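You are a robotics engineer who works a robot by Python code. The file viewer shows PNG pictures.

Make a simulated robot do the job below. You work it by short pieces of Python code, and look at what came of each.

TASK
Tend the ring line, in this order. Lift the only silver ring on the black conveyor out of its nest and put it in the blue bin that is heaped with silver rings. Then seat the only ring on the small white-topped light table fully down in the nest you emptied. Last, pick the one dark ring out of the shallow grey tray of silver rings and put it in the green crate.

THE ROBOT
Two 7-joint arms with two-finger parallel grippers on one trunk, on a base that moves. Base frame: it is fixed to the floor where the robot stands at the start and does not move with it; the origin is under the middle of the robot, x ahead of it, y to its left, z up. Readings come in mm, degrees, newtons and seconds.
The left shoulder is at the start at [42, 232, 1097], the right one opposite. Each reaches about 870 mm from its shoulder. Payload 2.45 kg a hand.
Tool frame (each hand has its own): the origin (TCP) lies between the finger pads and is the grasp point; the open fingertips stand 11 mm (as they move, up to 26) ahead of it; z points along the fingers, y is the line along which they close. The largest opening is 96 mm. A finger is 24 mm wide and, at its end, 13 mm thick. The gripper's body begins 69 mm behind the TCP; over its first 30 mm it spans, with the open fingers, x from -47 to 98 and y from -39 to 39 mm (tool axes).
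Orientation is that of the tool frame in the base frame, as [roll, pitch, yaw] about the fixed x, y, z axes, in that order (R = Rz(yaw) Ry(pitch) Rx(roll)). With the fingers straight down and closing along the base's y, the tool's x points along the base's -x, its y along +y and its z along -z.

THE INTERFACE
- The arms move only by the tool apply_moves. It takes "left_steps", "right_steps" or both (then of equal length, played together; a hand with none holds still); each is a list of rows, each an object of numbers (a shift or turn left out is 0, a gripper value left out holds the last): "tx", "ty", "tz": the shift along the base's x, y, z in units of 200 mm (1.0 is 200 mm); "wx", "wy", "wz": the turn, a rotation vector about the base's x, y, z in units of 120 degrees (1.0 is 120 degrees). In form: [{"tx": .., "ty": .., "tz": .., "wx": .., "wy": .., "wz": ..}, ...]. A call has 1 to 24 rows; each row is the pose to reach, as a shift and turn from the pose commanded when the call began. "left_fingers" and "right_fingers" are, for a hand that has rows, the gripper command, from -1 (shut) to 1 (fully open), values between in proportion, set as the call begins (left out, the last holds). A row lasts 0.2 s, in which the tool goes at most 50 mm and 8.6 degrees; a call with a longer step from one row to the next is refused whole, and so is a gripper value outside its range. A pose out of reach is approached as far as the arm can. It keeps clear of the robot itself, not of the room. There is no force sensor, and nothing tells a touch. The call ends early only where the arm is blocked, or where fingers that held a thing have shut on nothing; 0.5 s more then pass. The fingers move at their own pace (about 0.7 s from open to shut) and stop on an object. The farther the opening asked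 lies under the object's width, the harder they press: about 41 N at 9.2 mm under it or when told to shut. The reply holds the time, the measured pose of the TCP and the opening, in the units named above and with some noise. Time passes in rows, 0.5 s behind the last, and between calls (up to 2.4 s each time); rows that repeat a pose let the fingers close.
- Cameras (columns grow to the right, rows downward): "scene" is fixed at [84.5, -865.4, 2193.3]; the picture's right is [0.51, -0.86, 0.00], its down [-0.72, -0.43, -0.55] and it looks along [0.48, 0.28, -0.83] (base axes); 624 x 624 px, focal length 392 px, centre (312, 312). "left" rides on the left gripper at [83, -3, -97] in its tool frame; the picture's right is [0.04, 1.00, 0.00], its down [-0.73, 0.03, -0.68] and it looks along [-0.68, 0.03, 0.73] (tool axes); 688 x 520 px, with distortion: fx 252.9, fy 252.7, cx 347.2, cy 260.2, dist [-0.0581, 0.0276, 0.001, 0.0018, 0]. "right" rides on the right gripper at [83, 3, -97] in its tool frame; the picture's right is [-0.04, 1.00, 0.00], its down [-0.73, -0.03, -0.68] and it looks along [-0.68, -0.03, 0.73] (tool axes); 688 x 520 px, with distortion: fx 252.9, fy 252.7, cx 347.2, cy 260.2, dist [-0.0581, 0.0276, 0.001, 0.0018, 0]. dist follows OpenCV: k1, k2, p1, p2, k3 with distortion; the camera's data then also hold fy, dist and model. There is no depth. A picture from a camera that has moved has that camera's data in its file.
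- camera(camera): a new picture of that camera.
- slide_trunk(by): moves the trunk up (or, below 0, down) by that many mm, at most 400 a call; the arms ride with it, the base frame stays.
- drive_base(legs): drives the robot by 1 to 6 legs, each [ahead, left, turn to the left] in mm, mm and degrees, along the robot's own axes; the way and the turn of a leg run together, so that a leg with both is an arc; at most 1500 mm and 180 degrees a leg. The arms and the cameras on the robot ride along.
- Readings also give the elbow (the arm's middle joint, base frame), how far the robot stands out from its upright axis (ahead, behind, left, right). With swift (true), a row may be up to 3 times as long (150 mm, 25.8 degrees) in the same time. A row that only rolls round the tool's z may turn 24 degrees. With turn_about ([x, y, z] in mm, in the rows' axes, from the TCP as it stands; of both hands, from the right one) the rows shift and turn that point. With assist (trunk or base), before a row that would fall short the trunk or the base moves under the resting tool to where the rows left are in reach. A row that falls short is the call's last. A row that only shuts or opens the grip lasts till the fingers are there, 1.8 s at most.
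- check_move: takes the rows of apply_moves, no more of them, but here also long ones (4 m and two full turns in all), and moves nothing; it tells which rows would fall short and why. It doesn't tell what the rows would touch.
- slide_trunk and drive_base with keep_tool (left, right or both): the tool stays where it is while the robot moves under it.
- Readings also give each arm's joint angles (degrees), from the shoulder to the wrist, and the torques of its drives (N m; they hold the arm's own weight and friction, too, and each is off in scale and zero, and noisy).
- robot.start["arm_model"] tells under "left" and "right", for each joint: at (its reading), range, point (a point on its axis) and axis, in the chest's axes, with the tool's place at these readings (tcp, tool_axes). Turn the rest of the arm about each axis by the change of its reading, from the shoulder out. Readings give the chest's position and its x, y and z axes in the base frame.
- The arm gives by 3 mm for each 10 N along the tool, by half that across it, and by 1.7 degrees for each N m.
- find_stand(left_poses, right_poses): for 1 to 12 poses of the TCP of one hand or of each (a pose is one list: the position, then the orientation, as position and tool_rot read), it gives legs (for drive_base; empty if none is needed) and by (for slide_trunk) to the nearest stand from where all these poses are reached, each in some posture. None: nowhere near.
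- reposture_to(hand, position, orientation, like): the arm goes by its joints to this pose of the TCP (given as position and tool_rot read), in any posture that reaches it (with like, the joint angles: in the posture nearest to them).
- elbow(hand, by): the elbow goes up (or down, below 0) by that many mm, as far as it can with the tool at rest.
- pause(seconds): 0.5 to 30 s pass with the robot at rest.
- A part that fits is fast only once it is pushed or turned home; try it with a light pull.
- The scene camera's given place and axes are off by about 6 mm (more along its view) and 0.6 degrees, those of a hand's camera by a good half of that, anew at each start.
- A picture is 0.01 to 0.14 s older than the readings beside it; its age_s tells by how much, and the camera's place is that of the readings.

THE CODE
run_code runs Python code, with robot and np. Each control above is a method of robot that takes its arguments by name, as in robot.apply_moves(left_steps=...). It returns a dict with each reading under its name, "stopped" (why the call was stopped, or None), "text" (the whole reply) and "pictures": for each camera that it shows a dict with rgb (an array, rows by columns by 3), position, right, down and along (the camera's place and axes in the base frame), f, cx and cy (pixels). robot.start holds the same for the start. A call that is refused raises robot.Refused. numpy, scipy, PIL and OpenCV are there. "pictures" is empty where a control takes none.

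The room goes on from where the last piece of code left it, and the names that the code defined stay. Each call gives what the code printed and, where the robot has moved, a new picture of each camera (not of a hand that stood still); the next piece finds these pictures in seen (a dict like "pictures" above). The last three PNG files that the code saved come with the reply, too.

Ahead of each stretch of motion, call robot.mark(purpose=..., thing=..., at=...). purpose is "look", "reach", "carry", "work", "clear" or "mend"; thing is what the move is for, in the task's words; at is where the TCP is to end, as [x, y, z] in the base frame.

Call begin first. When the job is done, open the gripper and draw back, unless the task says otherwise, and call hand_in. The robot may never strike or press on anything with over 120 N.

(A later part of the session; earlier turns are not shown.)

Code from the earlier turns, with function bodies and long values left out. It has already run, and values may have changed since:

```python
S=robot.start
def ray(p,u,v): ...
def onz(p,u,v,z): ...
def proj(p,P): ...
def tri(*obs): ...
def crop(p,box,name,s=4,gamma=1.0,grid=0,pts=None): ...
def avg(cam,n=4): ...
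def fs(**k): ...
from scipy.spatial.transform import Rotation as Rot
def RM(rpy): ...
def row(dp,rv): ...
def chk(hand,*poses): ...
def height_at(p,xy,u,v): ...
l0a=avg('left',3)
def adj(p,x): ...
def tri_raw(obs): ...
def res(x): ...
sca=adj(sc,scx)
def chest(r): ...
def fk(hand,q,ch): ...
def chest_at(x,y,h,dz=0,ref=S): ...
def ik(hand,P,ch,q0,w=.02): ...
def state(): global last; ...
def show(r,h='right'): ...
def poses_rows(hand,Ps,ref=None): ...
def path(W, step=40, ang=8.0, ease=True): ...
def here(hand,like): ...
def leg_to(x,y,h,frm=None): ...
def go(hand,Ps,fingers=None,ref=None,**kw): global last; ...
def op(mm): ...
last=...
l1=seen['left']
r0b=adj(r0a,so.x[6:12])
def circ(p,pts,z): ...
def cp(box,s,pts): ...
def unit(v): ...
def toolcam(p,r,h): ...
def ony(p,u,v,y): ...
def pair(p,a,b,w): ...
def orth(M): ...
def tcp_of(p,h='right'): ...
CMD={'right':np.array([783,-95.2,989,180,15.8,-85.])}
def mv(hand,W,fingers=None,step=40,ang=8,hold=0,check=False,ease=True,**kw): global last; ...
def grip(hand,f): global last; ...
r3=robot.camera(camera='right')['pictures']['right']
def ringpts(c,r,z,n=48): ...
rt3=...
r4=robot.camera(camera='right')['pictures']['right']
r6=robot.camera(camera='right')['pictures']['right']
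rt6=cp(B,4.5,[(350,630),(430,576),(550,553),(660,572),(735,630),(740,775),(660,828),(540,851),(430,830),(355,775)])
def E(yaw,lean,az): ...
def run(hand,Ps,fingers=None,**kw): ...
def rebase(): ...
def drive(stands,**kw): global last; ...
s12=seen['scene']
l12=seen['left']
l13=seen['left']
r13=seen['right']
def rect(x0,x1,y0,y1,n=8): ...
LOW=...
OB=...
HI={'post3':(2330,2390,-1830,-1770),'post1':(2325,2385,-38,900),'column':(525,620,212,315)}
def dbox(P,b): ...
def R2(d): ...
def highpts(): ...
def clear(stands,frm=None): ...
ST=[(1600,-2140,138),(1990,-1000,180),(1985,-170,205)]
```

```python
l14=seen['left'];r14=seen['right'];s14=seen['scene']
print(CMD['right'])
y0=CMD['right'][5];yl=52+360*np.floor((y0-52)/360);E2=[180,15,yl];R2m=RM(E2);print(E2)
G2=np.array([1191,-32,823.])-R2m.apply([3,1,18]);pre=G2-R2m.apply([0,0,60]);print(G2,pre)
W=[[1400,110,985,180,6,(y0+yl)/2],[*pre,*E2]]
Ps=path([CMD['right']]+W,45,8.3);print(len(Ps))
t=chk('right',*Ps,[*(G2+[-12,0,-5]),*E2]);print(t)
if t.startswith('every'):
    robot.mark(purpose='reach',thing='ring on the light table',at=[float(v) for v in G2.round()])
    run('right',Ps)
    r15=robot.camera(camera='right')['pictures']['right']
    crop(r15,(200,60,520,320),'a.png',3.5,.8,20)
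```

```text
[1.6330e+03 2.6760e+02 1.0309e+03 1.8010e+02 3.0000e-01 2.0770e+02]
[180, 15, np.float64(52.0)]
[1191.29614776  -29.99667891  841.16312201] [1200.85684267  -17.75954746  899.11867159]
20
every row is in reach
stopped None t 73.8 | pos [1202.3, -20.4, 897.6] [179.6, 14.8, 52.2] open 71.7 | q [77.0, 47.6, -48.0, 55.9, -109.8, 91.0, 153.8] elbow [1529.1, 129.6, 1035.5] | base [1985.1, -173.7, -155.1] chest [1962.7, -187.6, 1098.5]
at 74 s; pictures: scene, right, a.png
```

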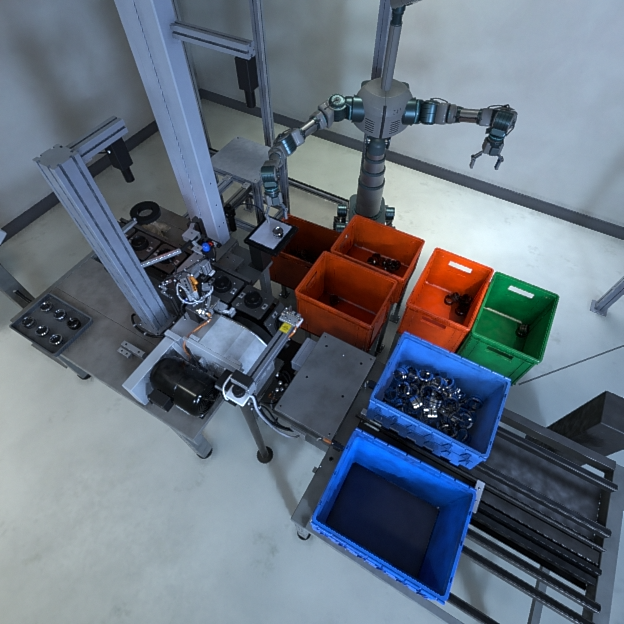

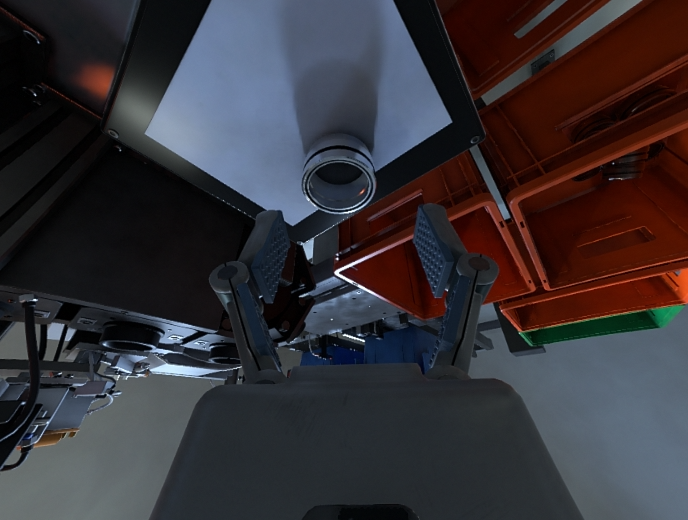

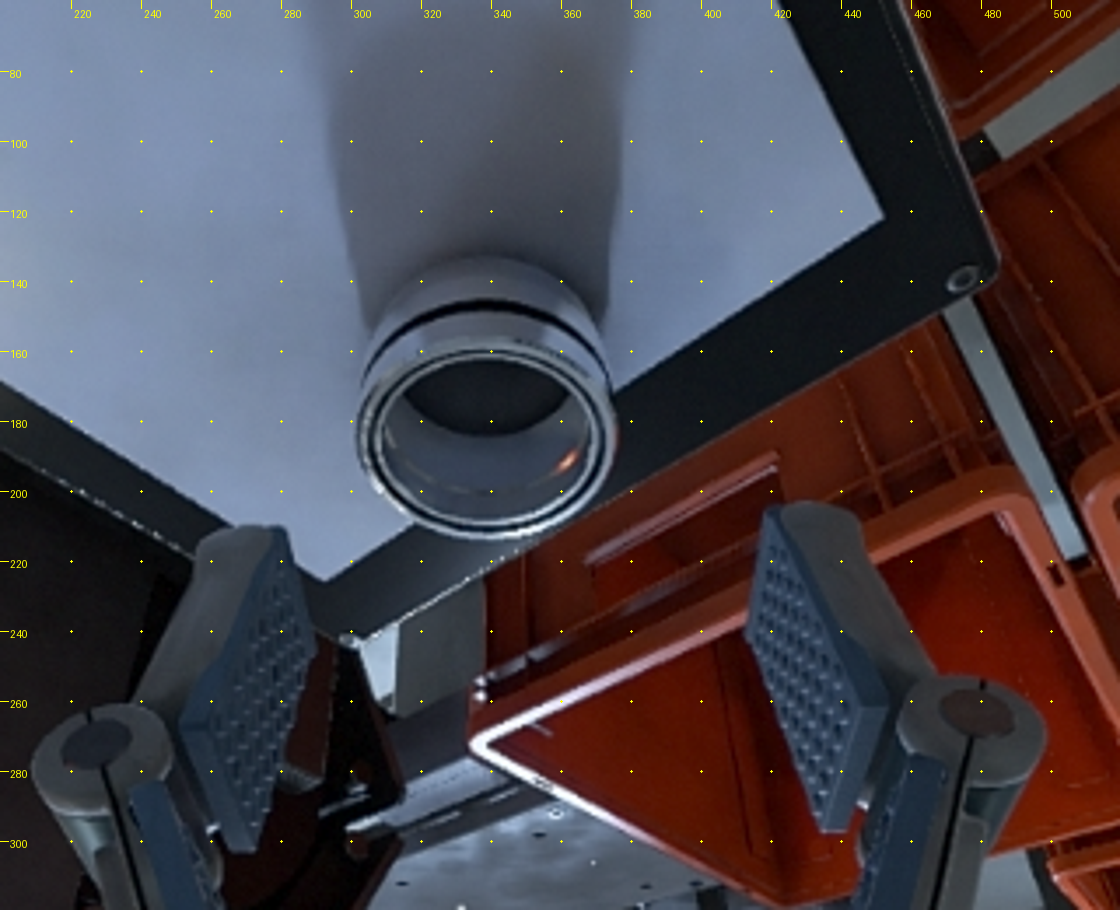

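```python
B=(200,60,520,320)
rt15=cp(B,3.5,[(355,440),(372,388),(425,348),(487,337),(550,349),(600,385),(619,435),(603,486),(555,527),(487,541),(420,525),(372,486)])
for z in (822,825,828,831): print(z,circ(r15,rt15,z))
print(tri((r15,452,121.5),(sca,292,226)),tri((r15,292.5,225),(sca,272.7,249.2)),tri((r15,145,134),(sca,247.8,238.3)),tri((r15,338.7,186),(sca,277.3,230)))
print(tri((r15,292.5,225),(r0b,362.5,347.2)),tri((r15,145,134),(r0b,406.5,346.4)))
B=(230,100,490,320)
rt4=cp(B,4.5,[(308,565),(335,490),(425,436),(540,418),(650,432),(735,485),(765,560),(735,640),(650,693),(535,711),(420,692),(338,640)])
for z in (888,890,892): print(z,circ(r4,rt4,z))
def fitD(p,pts,D):
    z0=p['position'][2]-100;d0=circ(p,pts,z0)[1];z=p['position'][2]-100*D/d0;return np.r_[circ(p,pts,z)[0],z]
for p,pts in((r4,rt4),(r6,rt6),(r3,rt3),(r15,rt15)):
    c=fitD(p,pts,54.5);t,R=tcp_of(p);print(c.round(1),t.round(1),(R.T@(c-t)).round(1),Rot.from_matrix(R).as_euler('xyz',degrees=True).round(1))
```

```text
822 (array([1183. ,  -39.1]), np.float64(56.8), 0.16)
825 (array([1184.8,  -37.1]), np.float64(55.6), 0.15)
828 (array([1186.6,  -35.1]), np.float64(54.5), 0.15)
831 (array([1188.3,  -33.1]), np.float64(53.3), 0.15)
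(array([1271.3,  -61.9,  799.6]), [3.4, 3.4]) (array([1098.3,  -62.8,  796.2]), [1.2, 1.2]) (array([1095.9,   76.7,  797.7]), [2.0, 2.0]) (array([1189.4,  -33. ,  829.7]), [0.8, 0.8])
(array([1098.6,  -62.4,  797.4]), [1.2, 1.2]) (array([1098.7,   74.2,  798.9]), [0.7, 0.7])
888 (array([775.7, -21.1]), np.float64(55.9), 0.25)
890 (array([776. , -23.5]), np.float64(54.6), 0.25)
892 (array([776.2, -26. ]), np.float64(53.3), 0.24)
[776.  -23.7 890.1] [776.9 -24.7 904. ] [ 2.5  0.8 13.7] [179.9  15.  -83.1]
[773.6 -23.9 907.1] [775.6 -26.1 921.5] [ 1.5  1.8 14.5] [-179.8   15.1  -82.9]
[775.9 -23.9 891. ] [778.7 -33.6 927. ] [-0.2  1.7 37.4] [-179.9   15.2  -82.9]
[1186.5  -35.1  827.9] [1204.5  -22.   898.1] [-2.7 -6.5 73.3] [179.8  14.8  52.3]
at 74 s; pictures: none, as the robot has not moved
```

```python
d=R2m.apply([-5.2,-8.0,59.3]);G2c=CMD['right'][:3]+d;print(d,G2c)
E2c=[180.25,15.2,52]
mv('right',[[*(G2c-R2m.apply([0,0,20])),*E2c],[*G2c,*E2c]],op(68),step=18)
r16=robot.camera(camera='right')['pictures']['right']
crop(r16,(230,100,490,320),'a.png',4.5,.7,20,rt4)
```

```text
[-18.84559276 -11.12710479 -55.93354246] [1182.01124991  -28.88665225  843.18512912]
stopped None t 75.3 | pos [1181.8, -32.2, 843.3] [-179.8, 14.9, 51.8] open 67.9 | q [75.8, 42.0, -49.6, 44.9, -111.8, 83.7, 148.8] elbow [1525.7, 100.0, 1023.0] | base [1985.1, -173.7, -155.1] chest [1962.6, -187.7, 1098.4]
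at 75 s; pictures: scene, right, a.png
```

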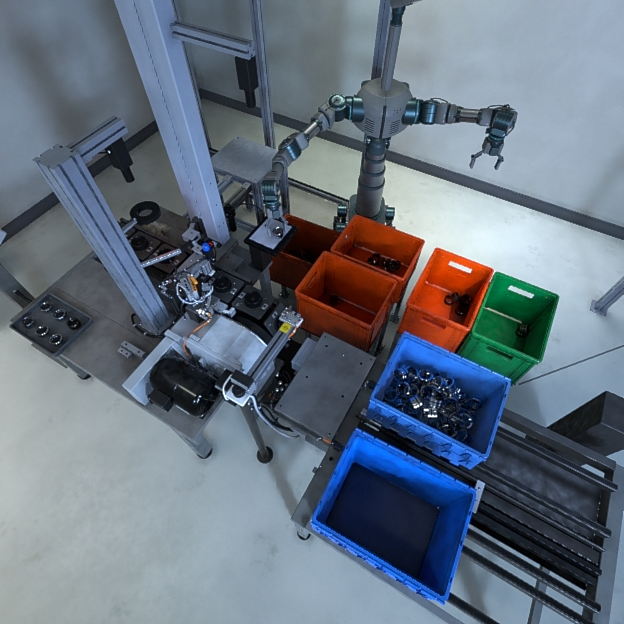

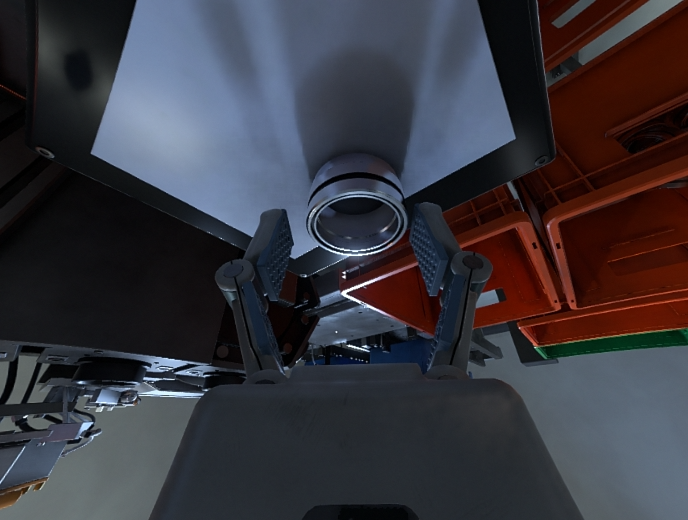

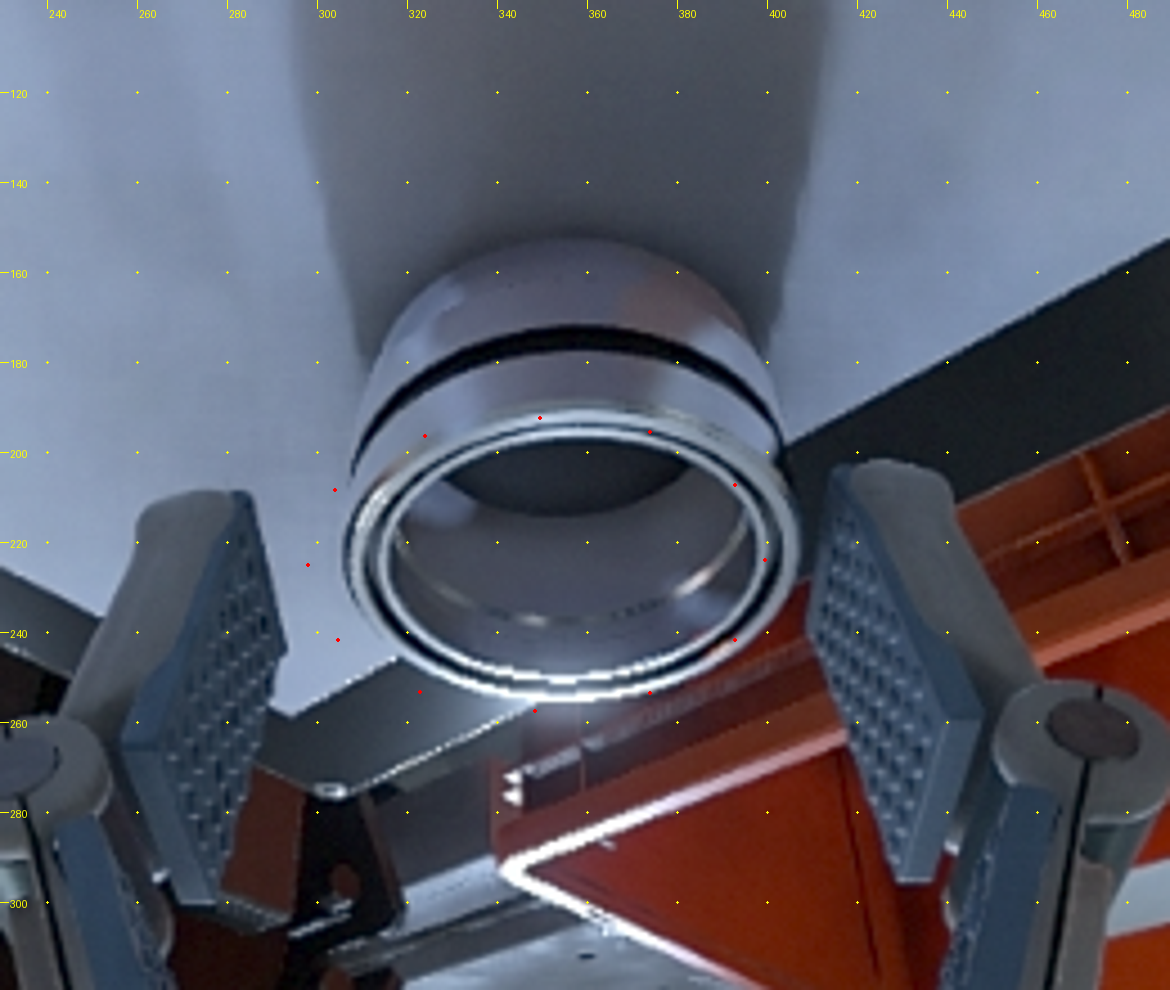

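```python
G2c=G2c+R2m.apply([1.2,3.2,.6])
mv('right',[[*G2c,*E2c]])
grip('right',-1)
r17=robot.camera(camera='right')['pictures']['right']
crop(r17,(230,100,490,320),'a.png',4.5,.7,20,rt6)
```

```text
stopped None t 75.8 | pos [1184.1, -32.9, 842.4] [-179.7, 14.9, 51.8] open 67.9 | q [75.1, 42.6, -49.5, 46.7, -111.7, 83.8, 149.9] elbow [1526.0, 103.2, 1019.5] | base [1985.1, -173.7, -155.1] chest [1962.7, -187.6, 1098.4]
stopped None t 77.3 | pos [1184.3, -33.3, 842.9] [-179.7, 14.9, 51.8] open 54.8 | q [75.2, 42.6, -49.5, 46.7, -111.7, 83.9, 149.9] elbow [1526.0, 103.2, 1019.5] | base [1985.2, -173.7, -155.1] chest [1962.8, -187.9, 1098.5]
at 77 s; pictures: scene, right, a.png
```

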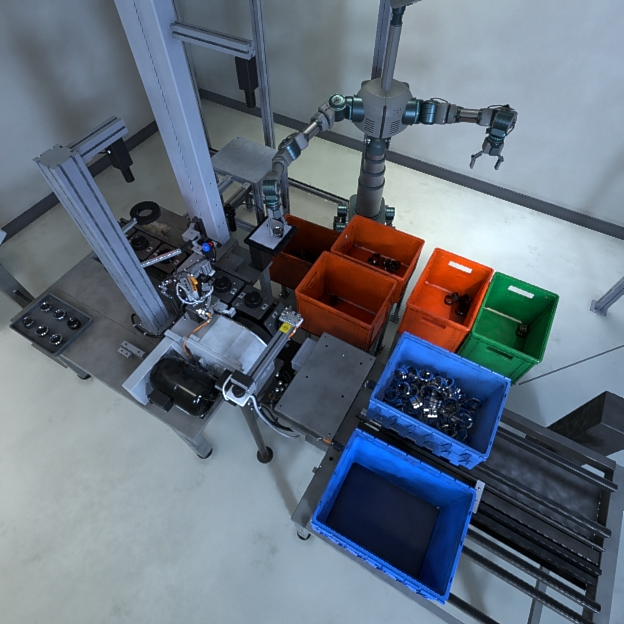

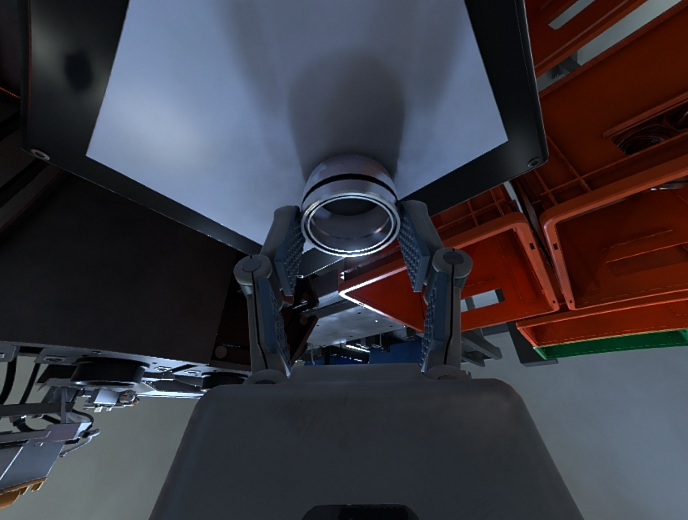

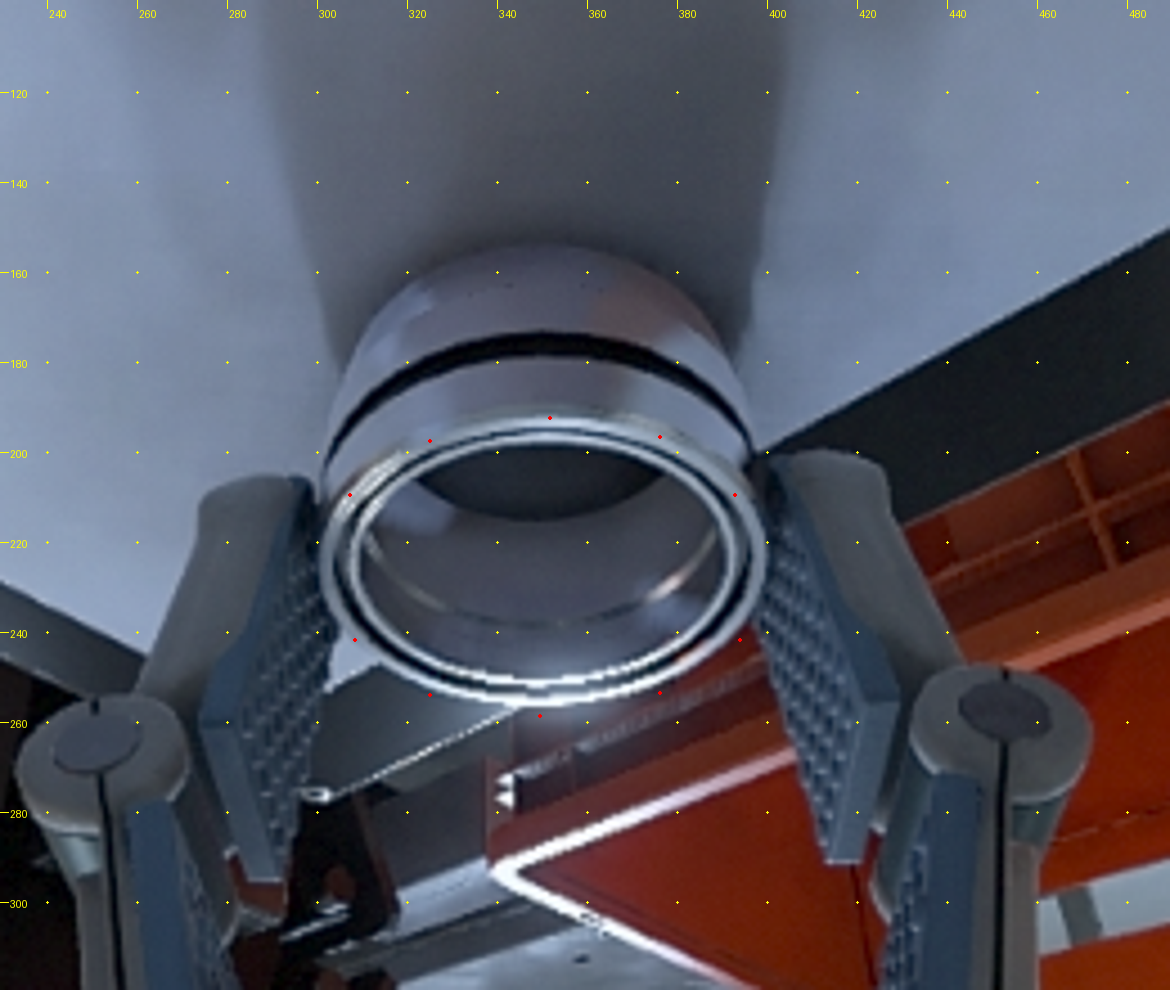

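```python
print('left post',onz(l1,337,257,0).round(),onz(l12,325,326,0).round(),'leg2',onz(l1,325,218,0).round(),onz(sca,85,375,0).round())
pp=onz(l1,337,257,0)[:2];print(height_at(sca,pp,3,237),height_at(sca,pp,3,275))
print('dark ring',tri((l1,271,271),(l0a,433.5,30.5)),tri((l1,263.5,298),(l0a,433.5,30.5)))
W=[[*(G2c+[3,2,45]),*E2c],[1300,60,990,180,15,72],[1412,157,1050,180,15,94]]
Ps=path([CMD['right']]+W,35,8);print(len(Ps),chk('right',*Ps))
A=(35,105,28)
for P in ([776,-24,900,180,15,-83],[776,-60,965,180,15,-83]):
    q,e=ik('right',P,chest_at(*A),[100,60,-90,60,-80,85,120]);print(q.round(),e,fk('right',q,chest_at(*A))[2][3].round())
for P in ([360,579,650,180,0,180],[360,579,650,180,0,210],[360,579,720,180,0,225],[360,579,650,180,0,270]):
    q,e=ik('left',P,chest_at(*A),S['left_joint angles']);print(q.round(),e,fk('left',q,chest_at(*A))[2][3].round())
crop(l1,(220,200,400,380),'a.png',6,.6,20)
crop(s12,(0,210,100,360),'b.png',7,.6,20)
```

```text
left post [ 328. 1119.    0.] [ 360. 1128.    0.] leg2 [255. 830.   0.] [249. 808.   0.]
[ 493. 1084.  814.] [ 378. 1112.  631.]
dark ring (array([349.5, 625.4, 541.7]), [23.9, 23.9]) (array([343.4, 604. , 675.9]), [38.8, 38.8])
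12 every row is in reach
[ 96.  56. -89.  60. -77.  84. 114.] 0.0019195529123929966 [ 497. -217. 1098.]
[103.  58. -88.  58. -77.  92. 112.] 0.0032631204006835154 [ 490. -230. 1122.]
[  76.   44. -101.   85.   77.  -64.   18.] 0.008462565429757348 [  83.  638. 1001.]
[  75.   44. -100.   85.   76.  -65.   48.] 0.011328934188063338 [ 81. 638. 997.]
[ 82.  48. -98.  93.  79. -72.  65.] 0.0127052435144262 [  68.  651. 1030.]
[ 72.  45. -95.  85.  74. -67. 107.] 0.02205040040820801 [ 76. 637. 988.]
at 77 s; pictures: scene, a.png, b.png
```

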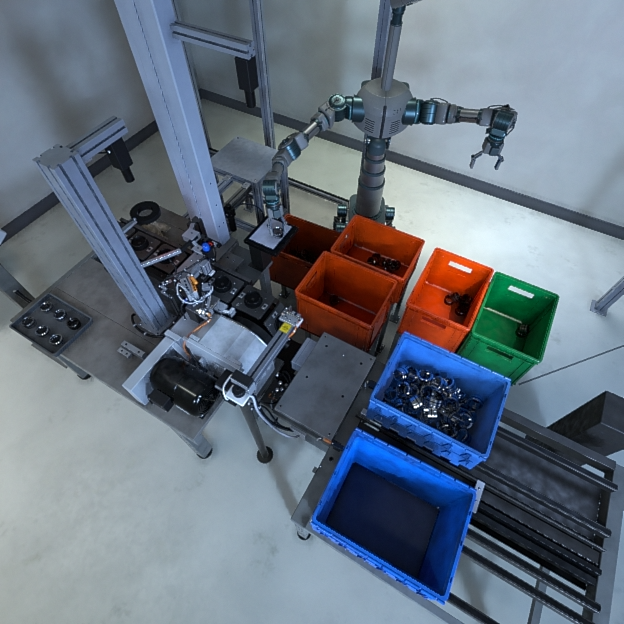

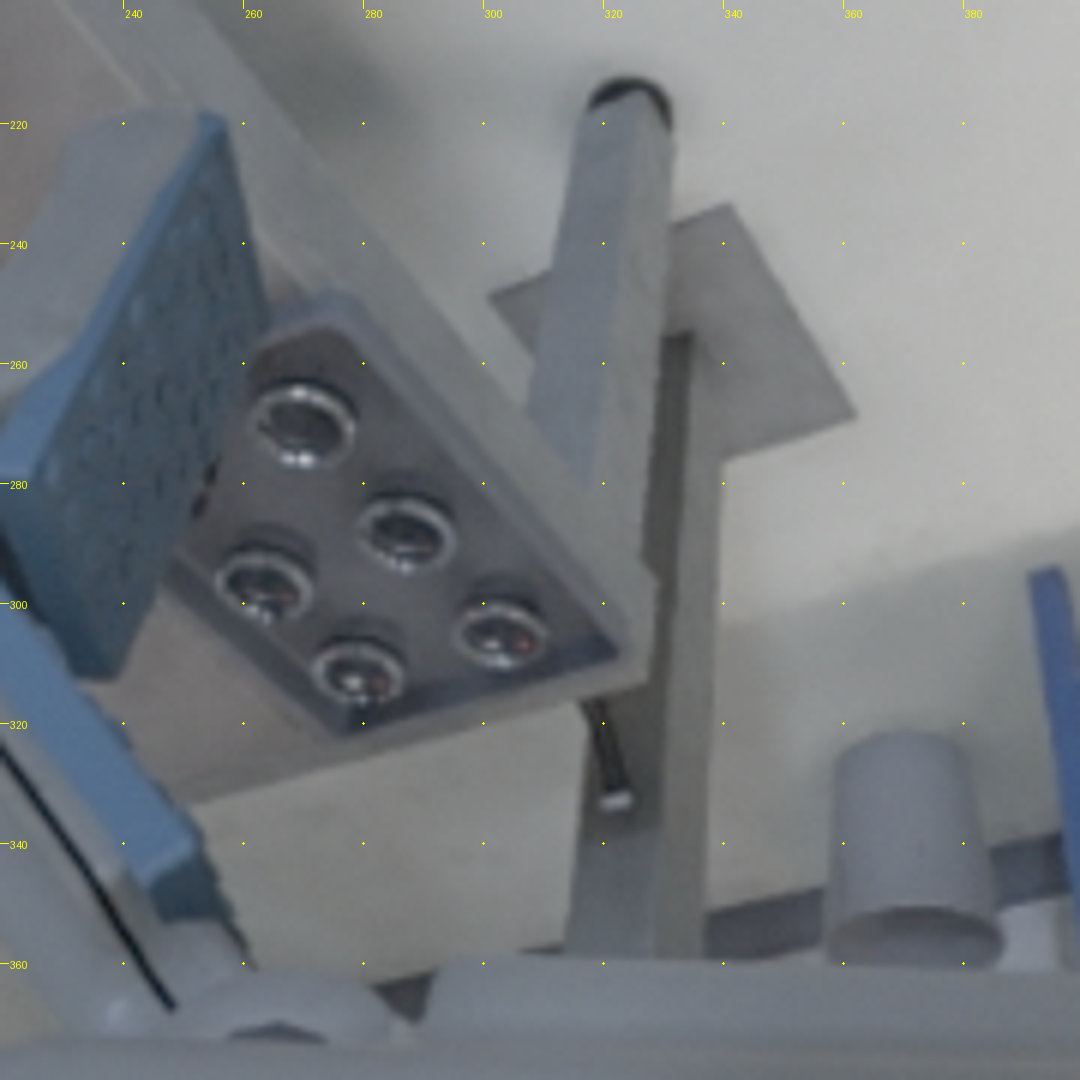

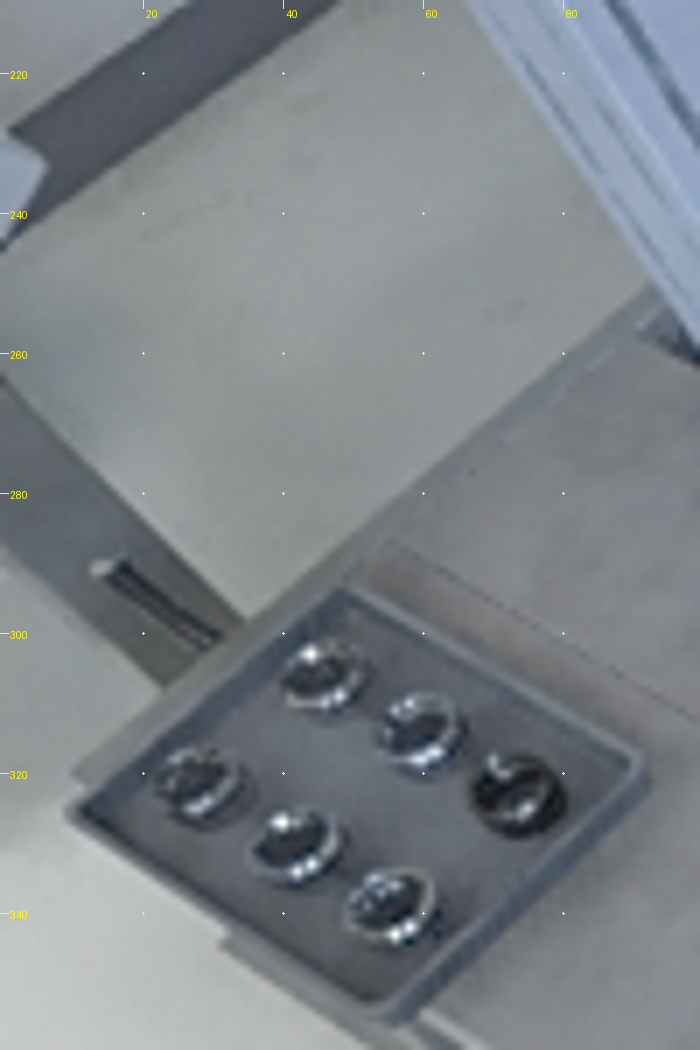

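```python
robot.mark(purpose='carry',thing='ring from the light table to the emptied nest',at=[776,-24,903])
run('right',Ps)
r18=robot.camera(camera='right')['pictures']['right']
ST=[(1990,-1000,180),(1600,-2160,138),(350,-2230,85),(-260,-2080,60),(-260,-900,42),(-170,90,28),A]
clear(ST)
clear([(1990,-1000,180),(1550,-2180,138),(150,-2200,85),(-280,-1700,60),(-220,-300,35),(-150,100,28),A])
clear([(1990,-1000,180),(1450,-2200,130),(10,-2200,80),(-400,-1300,50),(-150,100,28),A])
crop(r18,(230,100,490,320),'a.png',4.5,.7,20,rt6)
```

```text
stopped None t 80.2 | pos [1411.4, 154.0, 1050.2] [179.5, 15.1, 93.8] open 54.8 | q [67.3, 88.3, -33.7, 91.4, -75.3, 110.9, 120.0] elbow [1673.0, 311.4, 1106.3] | base [1985.2, -173.7, -155.1] chest [1962.9, -186.0, 1098.5]
(1990, -1000, 180) [174.8, 814.3, -24.9] {'green': 131, 'crate2': 38, 'crate1': 189, 'post1': 76}
(1600, -2160, 138) [-52.8, 1250.5, -42.0] {'green': 109, 'crate2': 149, 'post3': 116}
(350, -2230, 85) [407.4, 1232.1, -53.0] {'box': 198, 'rack': 188}
(-260, -2080, 60) [-40.7, 631.9, -25.0] {'rack': 182}
(-260, -900, 42) [920.8, 745.7, -18.0] {'rack': 70}
(-170, 90, 28) [643.2, 761.2, -14.0] {'rack': 70, 'leg': 55}
(35, 105, 28) [188.0, -83.0, 0.0] {'leg': 8}
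(1990, -1000, 180) [174.8, 814.3, -24.9] {'green': 131, 'crate2': 38, 'crate1': 189, 'post1': 76}
(1550, -2180, 138) [-12.4, 1288.0, -42.0] {'green': 103, 'crate2': 149, 'post3': 139}
(150, -2200, 85) [512.6, 1357.8, -53.0] {'box': 185, 'rack': 190}
(-280, -1700, 60) [350.3, 564.9, -25.0] {'rack': 0}
(-220, -300, 35) [1081.3, 908.8, -25.0] {'rack': 114, 'leg': 180}
(-150, 100, 28) [268.9, 304.7, -7.0] {'leg': 39}
(35, 105, 28) [165.7, -82.4, 0.0] {'leg': 8}
(1990, -1000, 180) [174.8, 814.3, -24.9] {'green': 131, 'crate2': 38, 'crate1': 189, 'post1': 76}
(1450, -2200, 130) [-18.3, 1358.5, -50.0] {'green': 99, 'crate2': 150, 'post3': 148}
(10, -2200, 80) [384.8, 1436.1, -50.0] {'box': 177}
(-400, -1300, 50) [649.8, 760.6, -30.0] {'rack': 32}
(-150, 100, 28) [1082.0, 936.4, -22.0] {'rack': 172, 'leg': 53}
(35, 105, 28) [165.7, -82.4, 0.0] {'leg': 8}
at 80 s; pictures: scene, right, a.png
```

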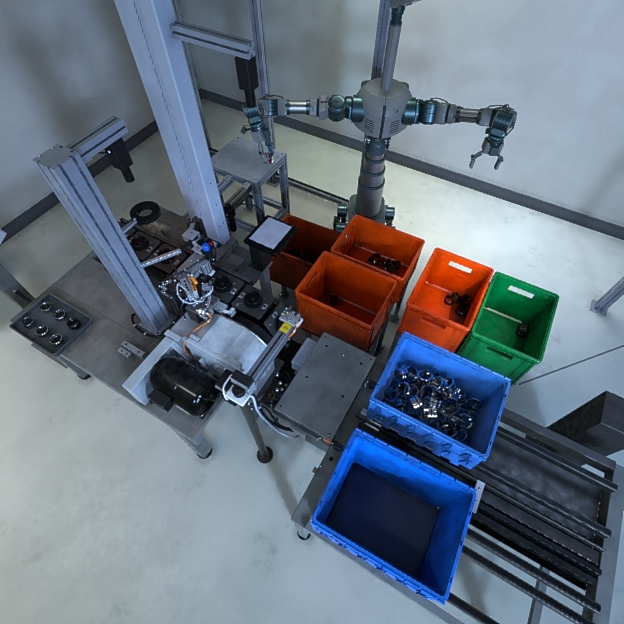

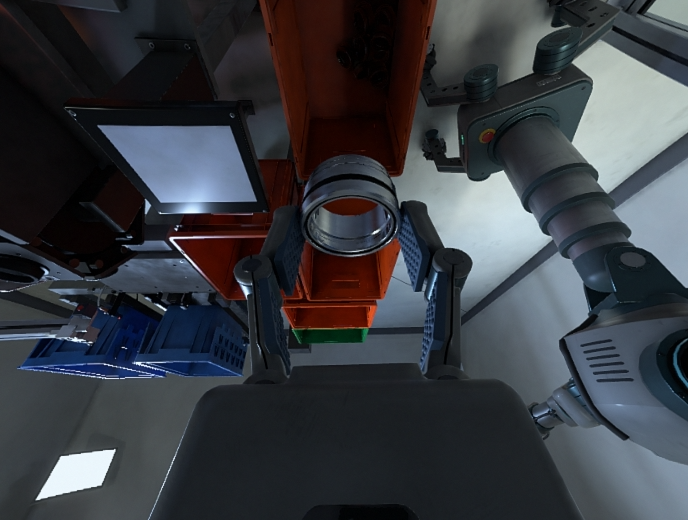

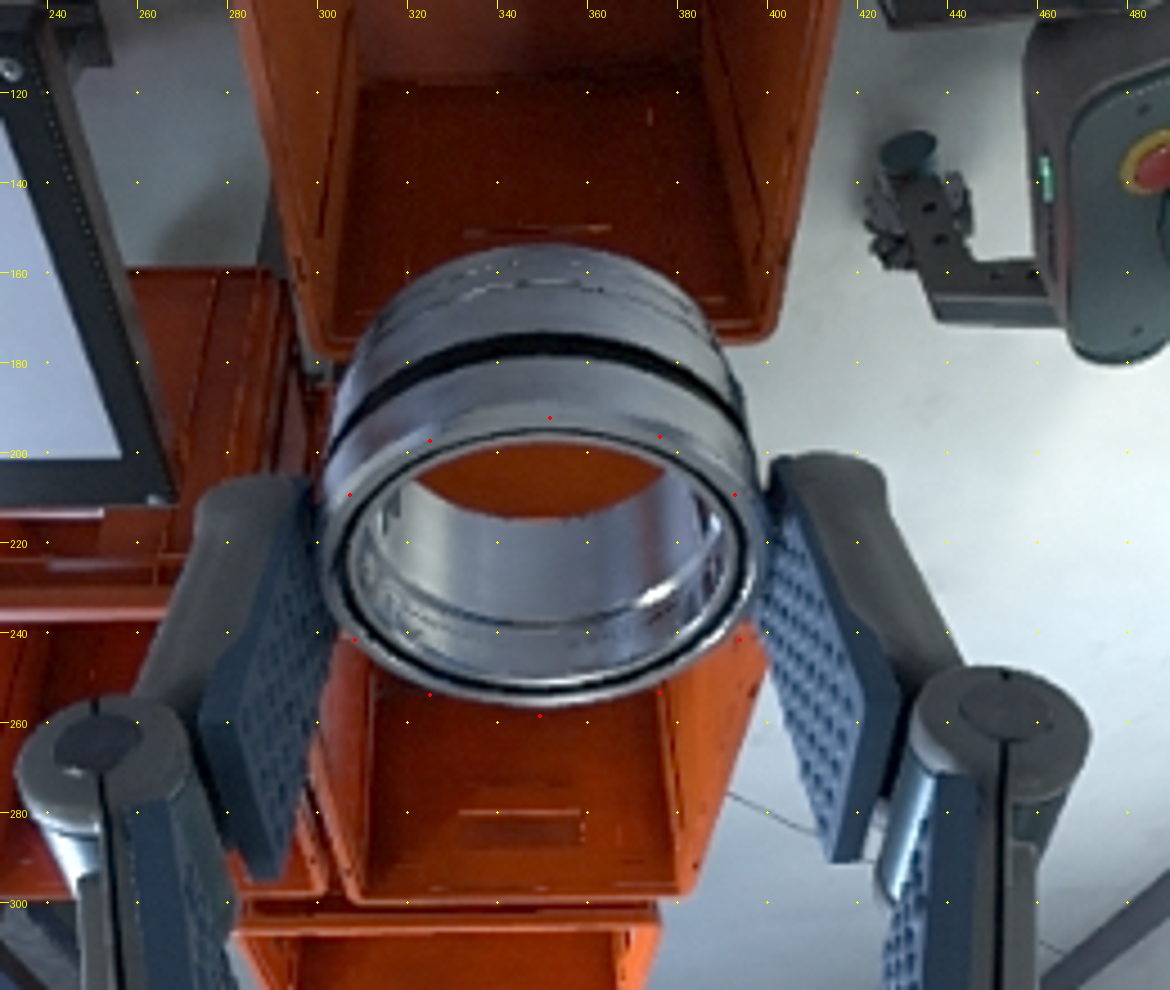

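```python
A=(35,172,28)
for ST in ([(1990,-1080,180),(1250,-2250,112),(-200,-2200,72),(-350,-780,42),(-200,172,28),A],[(1990,-1150,180),(1200,-2250,105),(-250,-2200,70),(-350,-780,42),(-200,172,28),A]):
    clear(ST);print()
```

```text
(1990, -1080, 180) [192.2, 893.0, -24.9] {'green': 131, 'crate2': 37, 'crate1': 190, 'post1': 76}
(1250, -2250, 112) [-43.3, 1468.5, -68.0] {'box': 174, 'green': 113, 'post3': 129}
(-200, -2200, 72) [102.6, 1477.2, -40.0] {'box': 188}
(-350, -780, 42) [1122.0, 909.5, -30.0] {'rack': 138}
(-200, 172, 28) [670.6, 695.5, -14.0] {'rack': 157, 'leg': 110}
(35, 172, 28) [207.5, -110.3, 0.0] {'leg': 68}

(1990, -1150, 180) [207.4, 961.9, -24.9] {'green': 131, 'crate2': 36, 'crate1': 190, 'post1': 77}
(1200, -2250, 105) [-46.1, 1455.3, -75.0] {'box': 175, 'green': 126, 'post3': 111}
(-250, -2200, 70) [-13.5, 1473.6, -35.0] {'box': 192}
(-350, -780, 42) [1132.6, 885.7, -28.0] {'rack': 160}
(-200, 172, 28) [670.6, 695.5, -14.0] {'rack': 157, 'leg': 110}
(35, 172, 28) [207.5, -110.3, 0.0] {'leg': 68}
at 80 s; pictures: none, as the robot has not moved
```

```python
_leg=leg_to
def leg_to(x,y,h,frm=None):
    L=_leg(x,y,h,frm);n=np.hypot(L[0],L[1])
    if n>1498: L=[round(L[0]*1498/n,1),round(L[1]*1498/n,1),L[2]]
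    return [float(v) for v in L]
ST=[(1995,-1080,180),(1250,-2250,112),(-210,-2200,72),(-350,-780,42),(-200,172,28)]
for s in ST:
    drive([s])
    if last['stopped'] or last['right_opening']<50: break
```

```text
[[187.3, 894.1, -24.9]]
stopped None t 85.4 | pos [1611.8, -521.8, 1050.6] [179.5, 15.0, 68.9] open 54.8 | q [67.2, 88.5, -33.7, 91.6, -75.2, 110.7, 120.0] elbow [1917.7, -493.3, 1106.4] | base [1999.6, -1064.5, -179.9] chest [1970.4, -1062.4, 1099.1]
[509.0, 311.0, 603.0, 669.0]
[[-42.7, 1488.1, -68.1]]
stopped None t 93.0 | pos [1608.7, -1687.5, 1050.5] [179.4, 15.0, 0.2] open 54.8 | q [67.2, 88.5, -33.7, 91.5, -75.2, 110.7, 119.9] elbow [1750.9, -1958.6, 1107.0] | base [1244.4, -2244.3, 111.5] chest [1234.7, -2217.1, 1098.4]
[509.0, 307.0, 603.0, 669.0]
[[90.5, 1481.5, -39.5]]
stopped None t 100.6 | pos [419.1, -2003.0, 1050.1] [179.5, 15.0, -37.9] open 54.8 | q [67.2, 88.5, -33.7, 91.5, -75.2, 110.7, 119.9] elbow [359.6, -2305.5, 1106.5] | base [-209.9, -2215.8, 73.3] chest [-202.8, -2188.4, 1098.8]
[509.0, 307.0, 603.0, 669.0]
[[1152.3, 897.8, -31.3]]
stopped None t 107.8 | pos [299.9, -895.8, 1051.6] [179.6, 15.0, -69.3] open 54.8 | q [67.2, 88.6, -33.7, 91.6, -75.1, 110.7, 120.0] elbow [93.0, -1126.7, 1106.9] | base [-348.4, -747.5, 41.7] chest [-326.1, -732.3, 1097.5]
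[509.0, 311.0, 604.0, 667.0]
[[648.8, 671.4, -13.7]]
stopped None t 113.0 | pos [399.0, -127.5, 1050.7] [179.6, 14.9, -83.3] open 54.8 | q [67.2, 88.5, -33.7, 91.6, -75.2, 110.7, 119.9] elbow [142.8, -295.7, 1107.3] | base [-194.7, 177.8, 28.1] chest [-169.4, 185.3, 1098.8]
[509.0, 313.0, 603.0, 669.0]
at 113 s; pictures: scene, right, left
```

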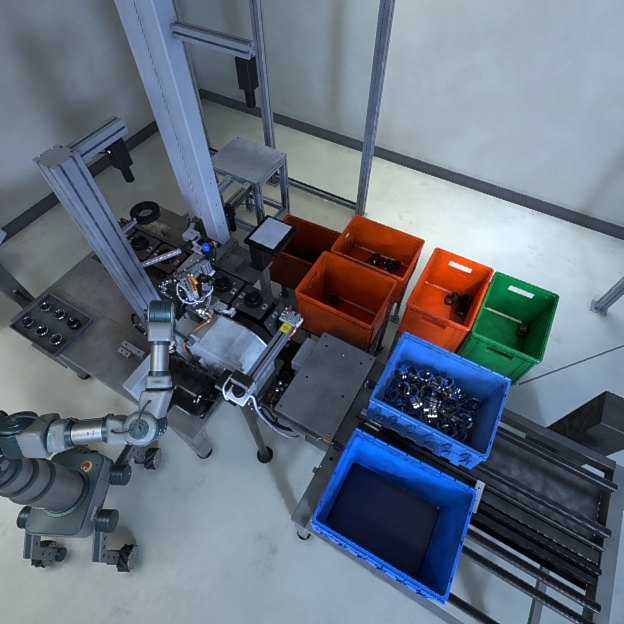

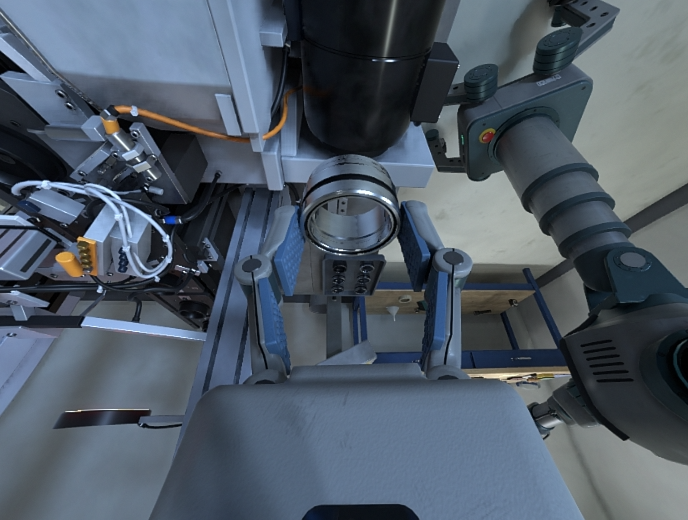

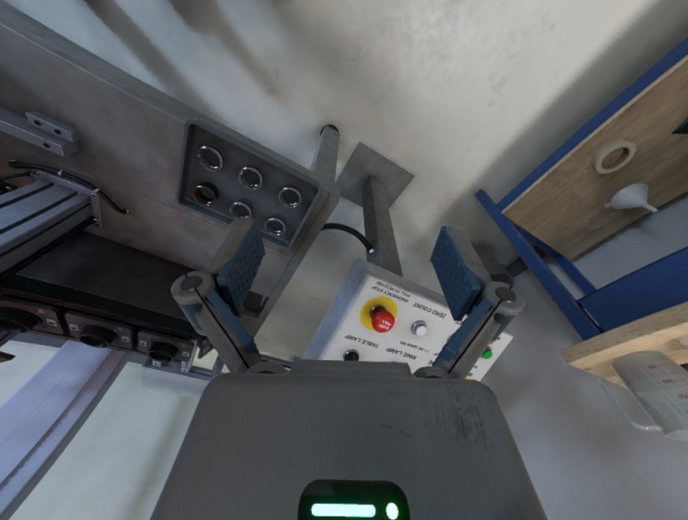

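```python
l19=seen['left'];r19=seen['right'];s19=seen['scene']
print(last['left_position'],last['left_elbow'])
for a in [(366,342),(376,356),(372,345)]: print(tri((l19,357,260),(r19,*a)),tri((l19,367,273),(r19,*a)))
for z in (800,850,900,950): print(z,onz(l19,357,260,z).round(),onz(l19,305,357,z+60).round(),onz(sca,6,233,z+60).round())
print('dark',tri((l19,206,193.5),(l0a,433.5,30.5),(sca,73.3,322.5)))
crop(r19,(300,240,420,380),'a.png',7,.7,10)
crop(l19,(160,100,400,380),'b.png',4,.7,20)
```

```text
[6.1, 776.1, 1097.5] [-278.5, 737.6, 1166.4]
(array([224.4, 923.6, 824.4]), [3.8, 3.8]) (array([228.7, 951.4, 826.6]), [8.4, 8.4])
(array([183.7, 895.7, 887.3]), [10.0, 10.0]) (array([186.8, 919. , 889.9]), [0.1, 0.1])
(array([203.5, 910.7, 844.5]), [0.9, 0.9]) (array([206.9, 936.1, 847.2]), [12.3, 12.3])
800 [239. 934. 800.] [582. 971. 860.] [ 504. 1030.  860.]
850 [200. 908. 850.] [486. 935. 910.] [488. 959. 910.]
900 [162. 883. 900.] [389. 900. 960.] [472. 888. 960.]
950 [124. 858. 950.] [ 293.  865. 1010.] [ 456.  817. 1010.]
dark (array([361.8, 578.9, 634.1]), [0.9, 1.7, 1.5])
at 113 s; pictures: a.png, b.png
```

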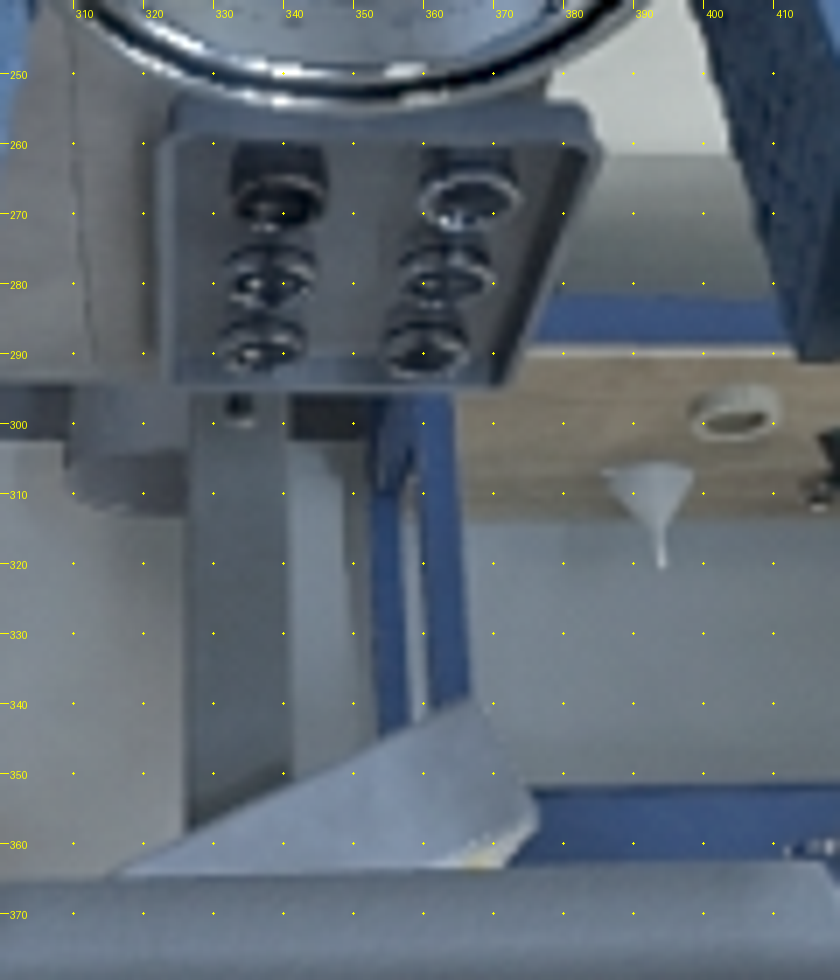

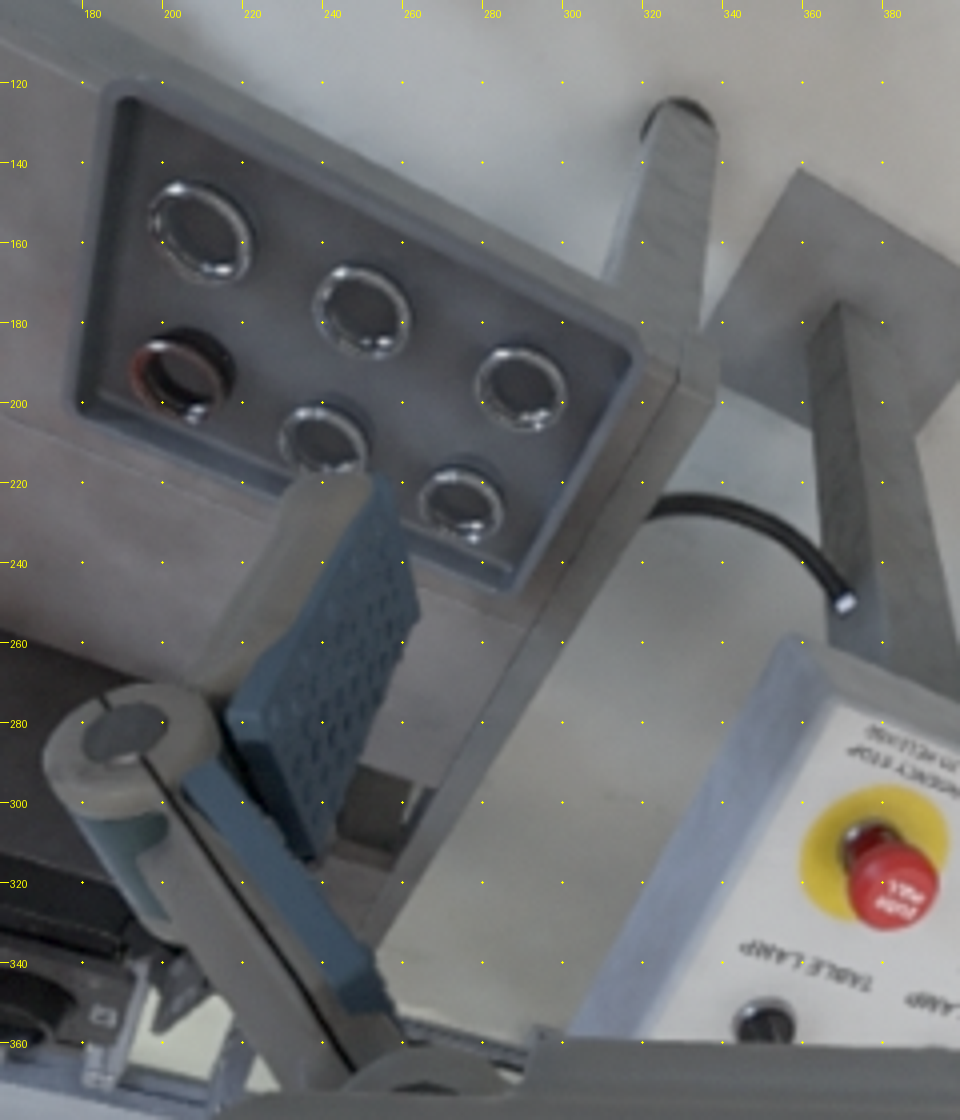

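```python
drive([A])
r20=robot.camera(camera='right')['pictures']['right'];l20=robot.camera(camera='left')['pictures']['left']
B=(285,140,415,270)
crop(r17,B,'a.png',8,.7,10);crop(r18,B,'b.png',8,.7,10);crop(r20,B,'c.png',8,.7,10)
```

```text
[[200.0, -113.1, -0.1]]
stopped None t 115.3 | pos [626.0, -136.8, 1050.8] [179.6, 15.1, -83.7] open 54.8 | q [67.2, 88.5, -33.7, 91.5, -75.2, 110.7, 119.9] elbow [369.4, -302.8, 1108.7] | base [37.7, 166.1, 27.8] chest [60.4, 178.3, 1098.7]
[508.0, 299.0, 603.0, 669.0]
at 115 s; pictures: scene, right, left, a.png, b.png, c.png
```

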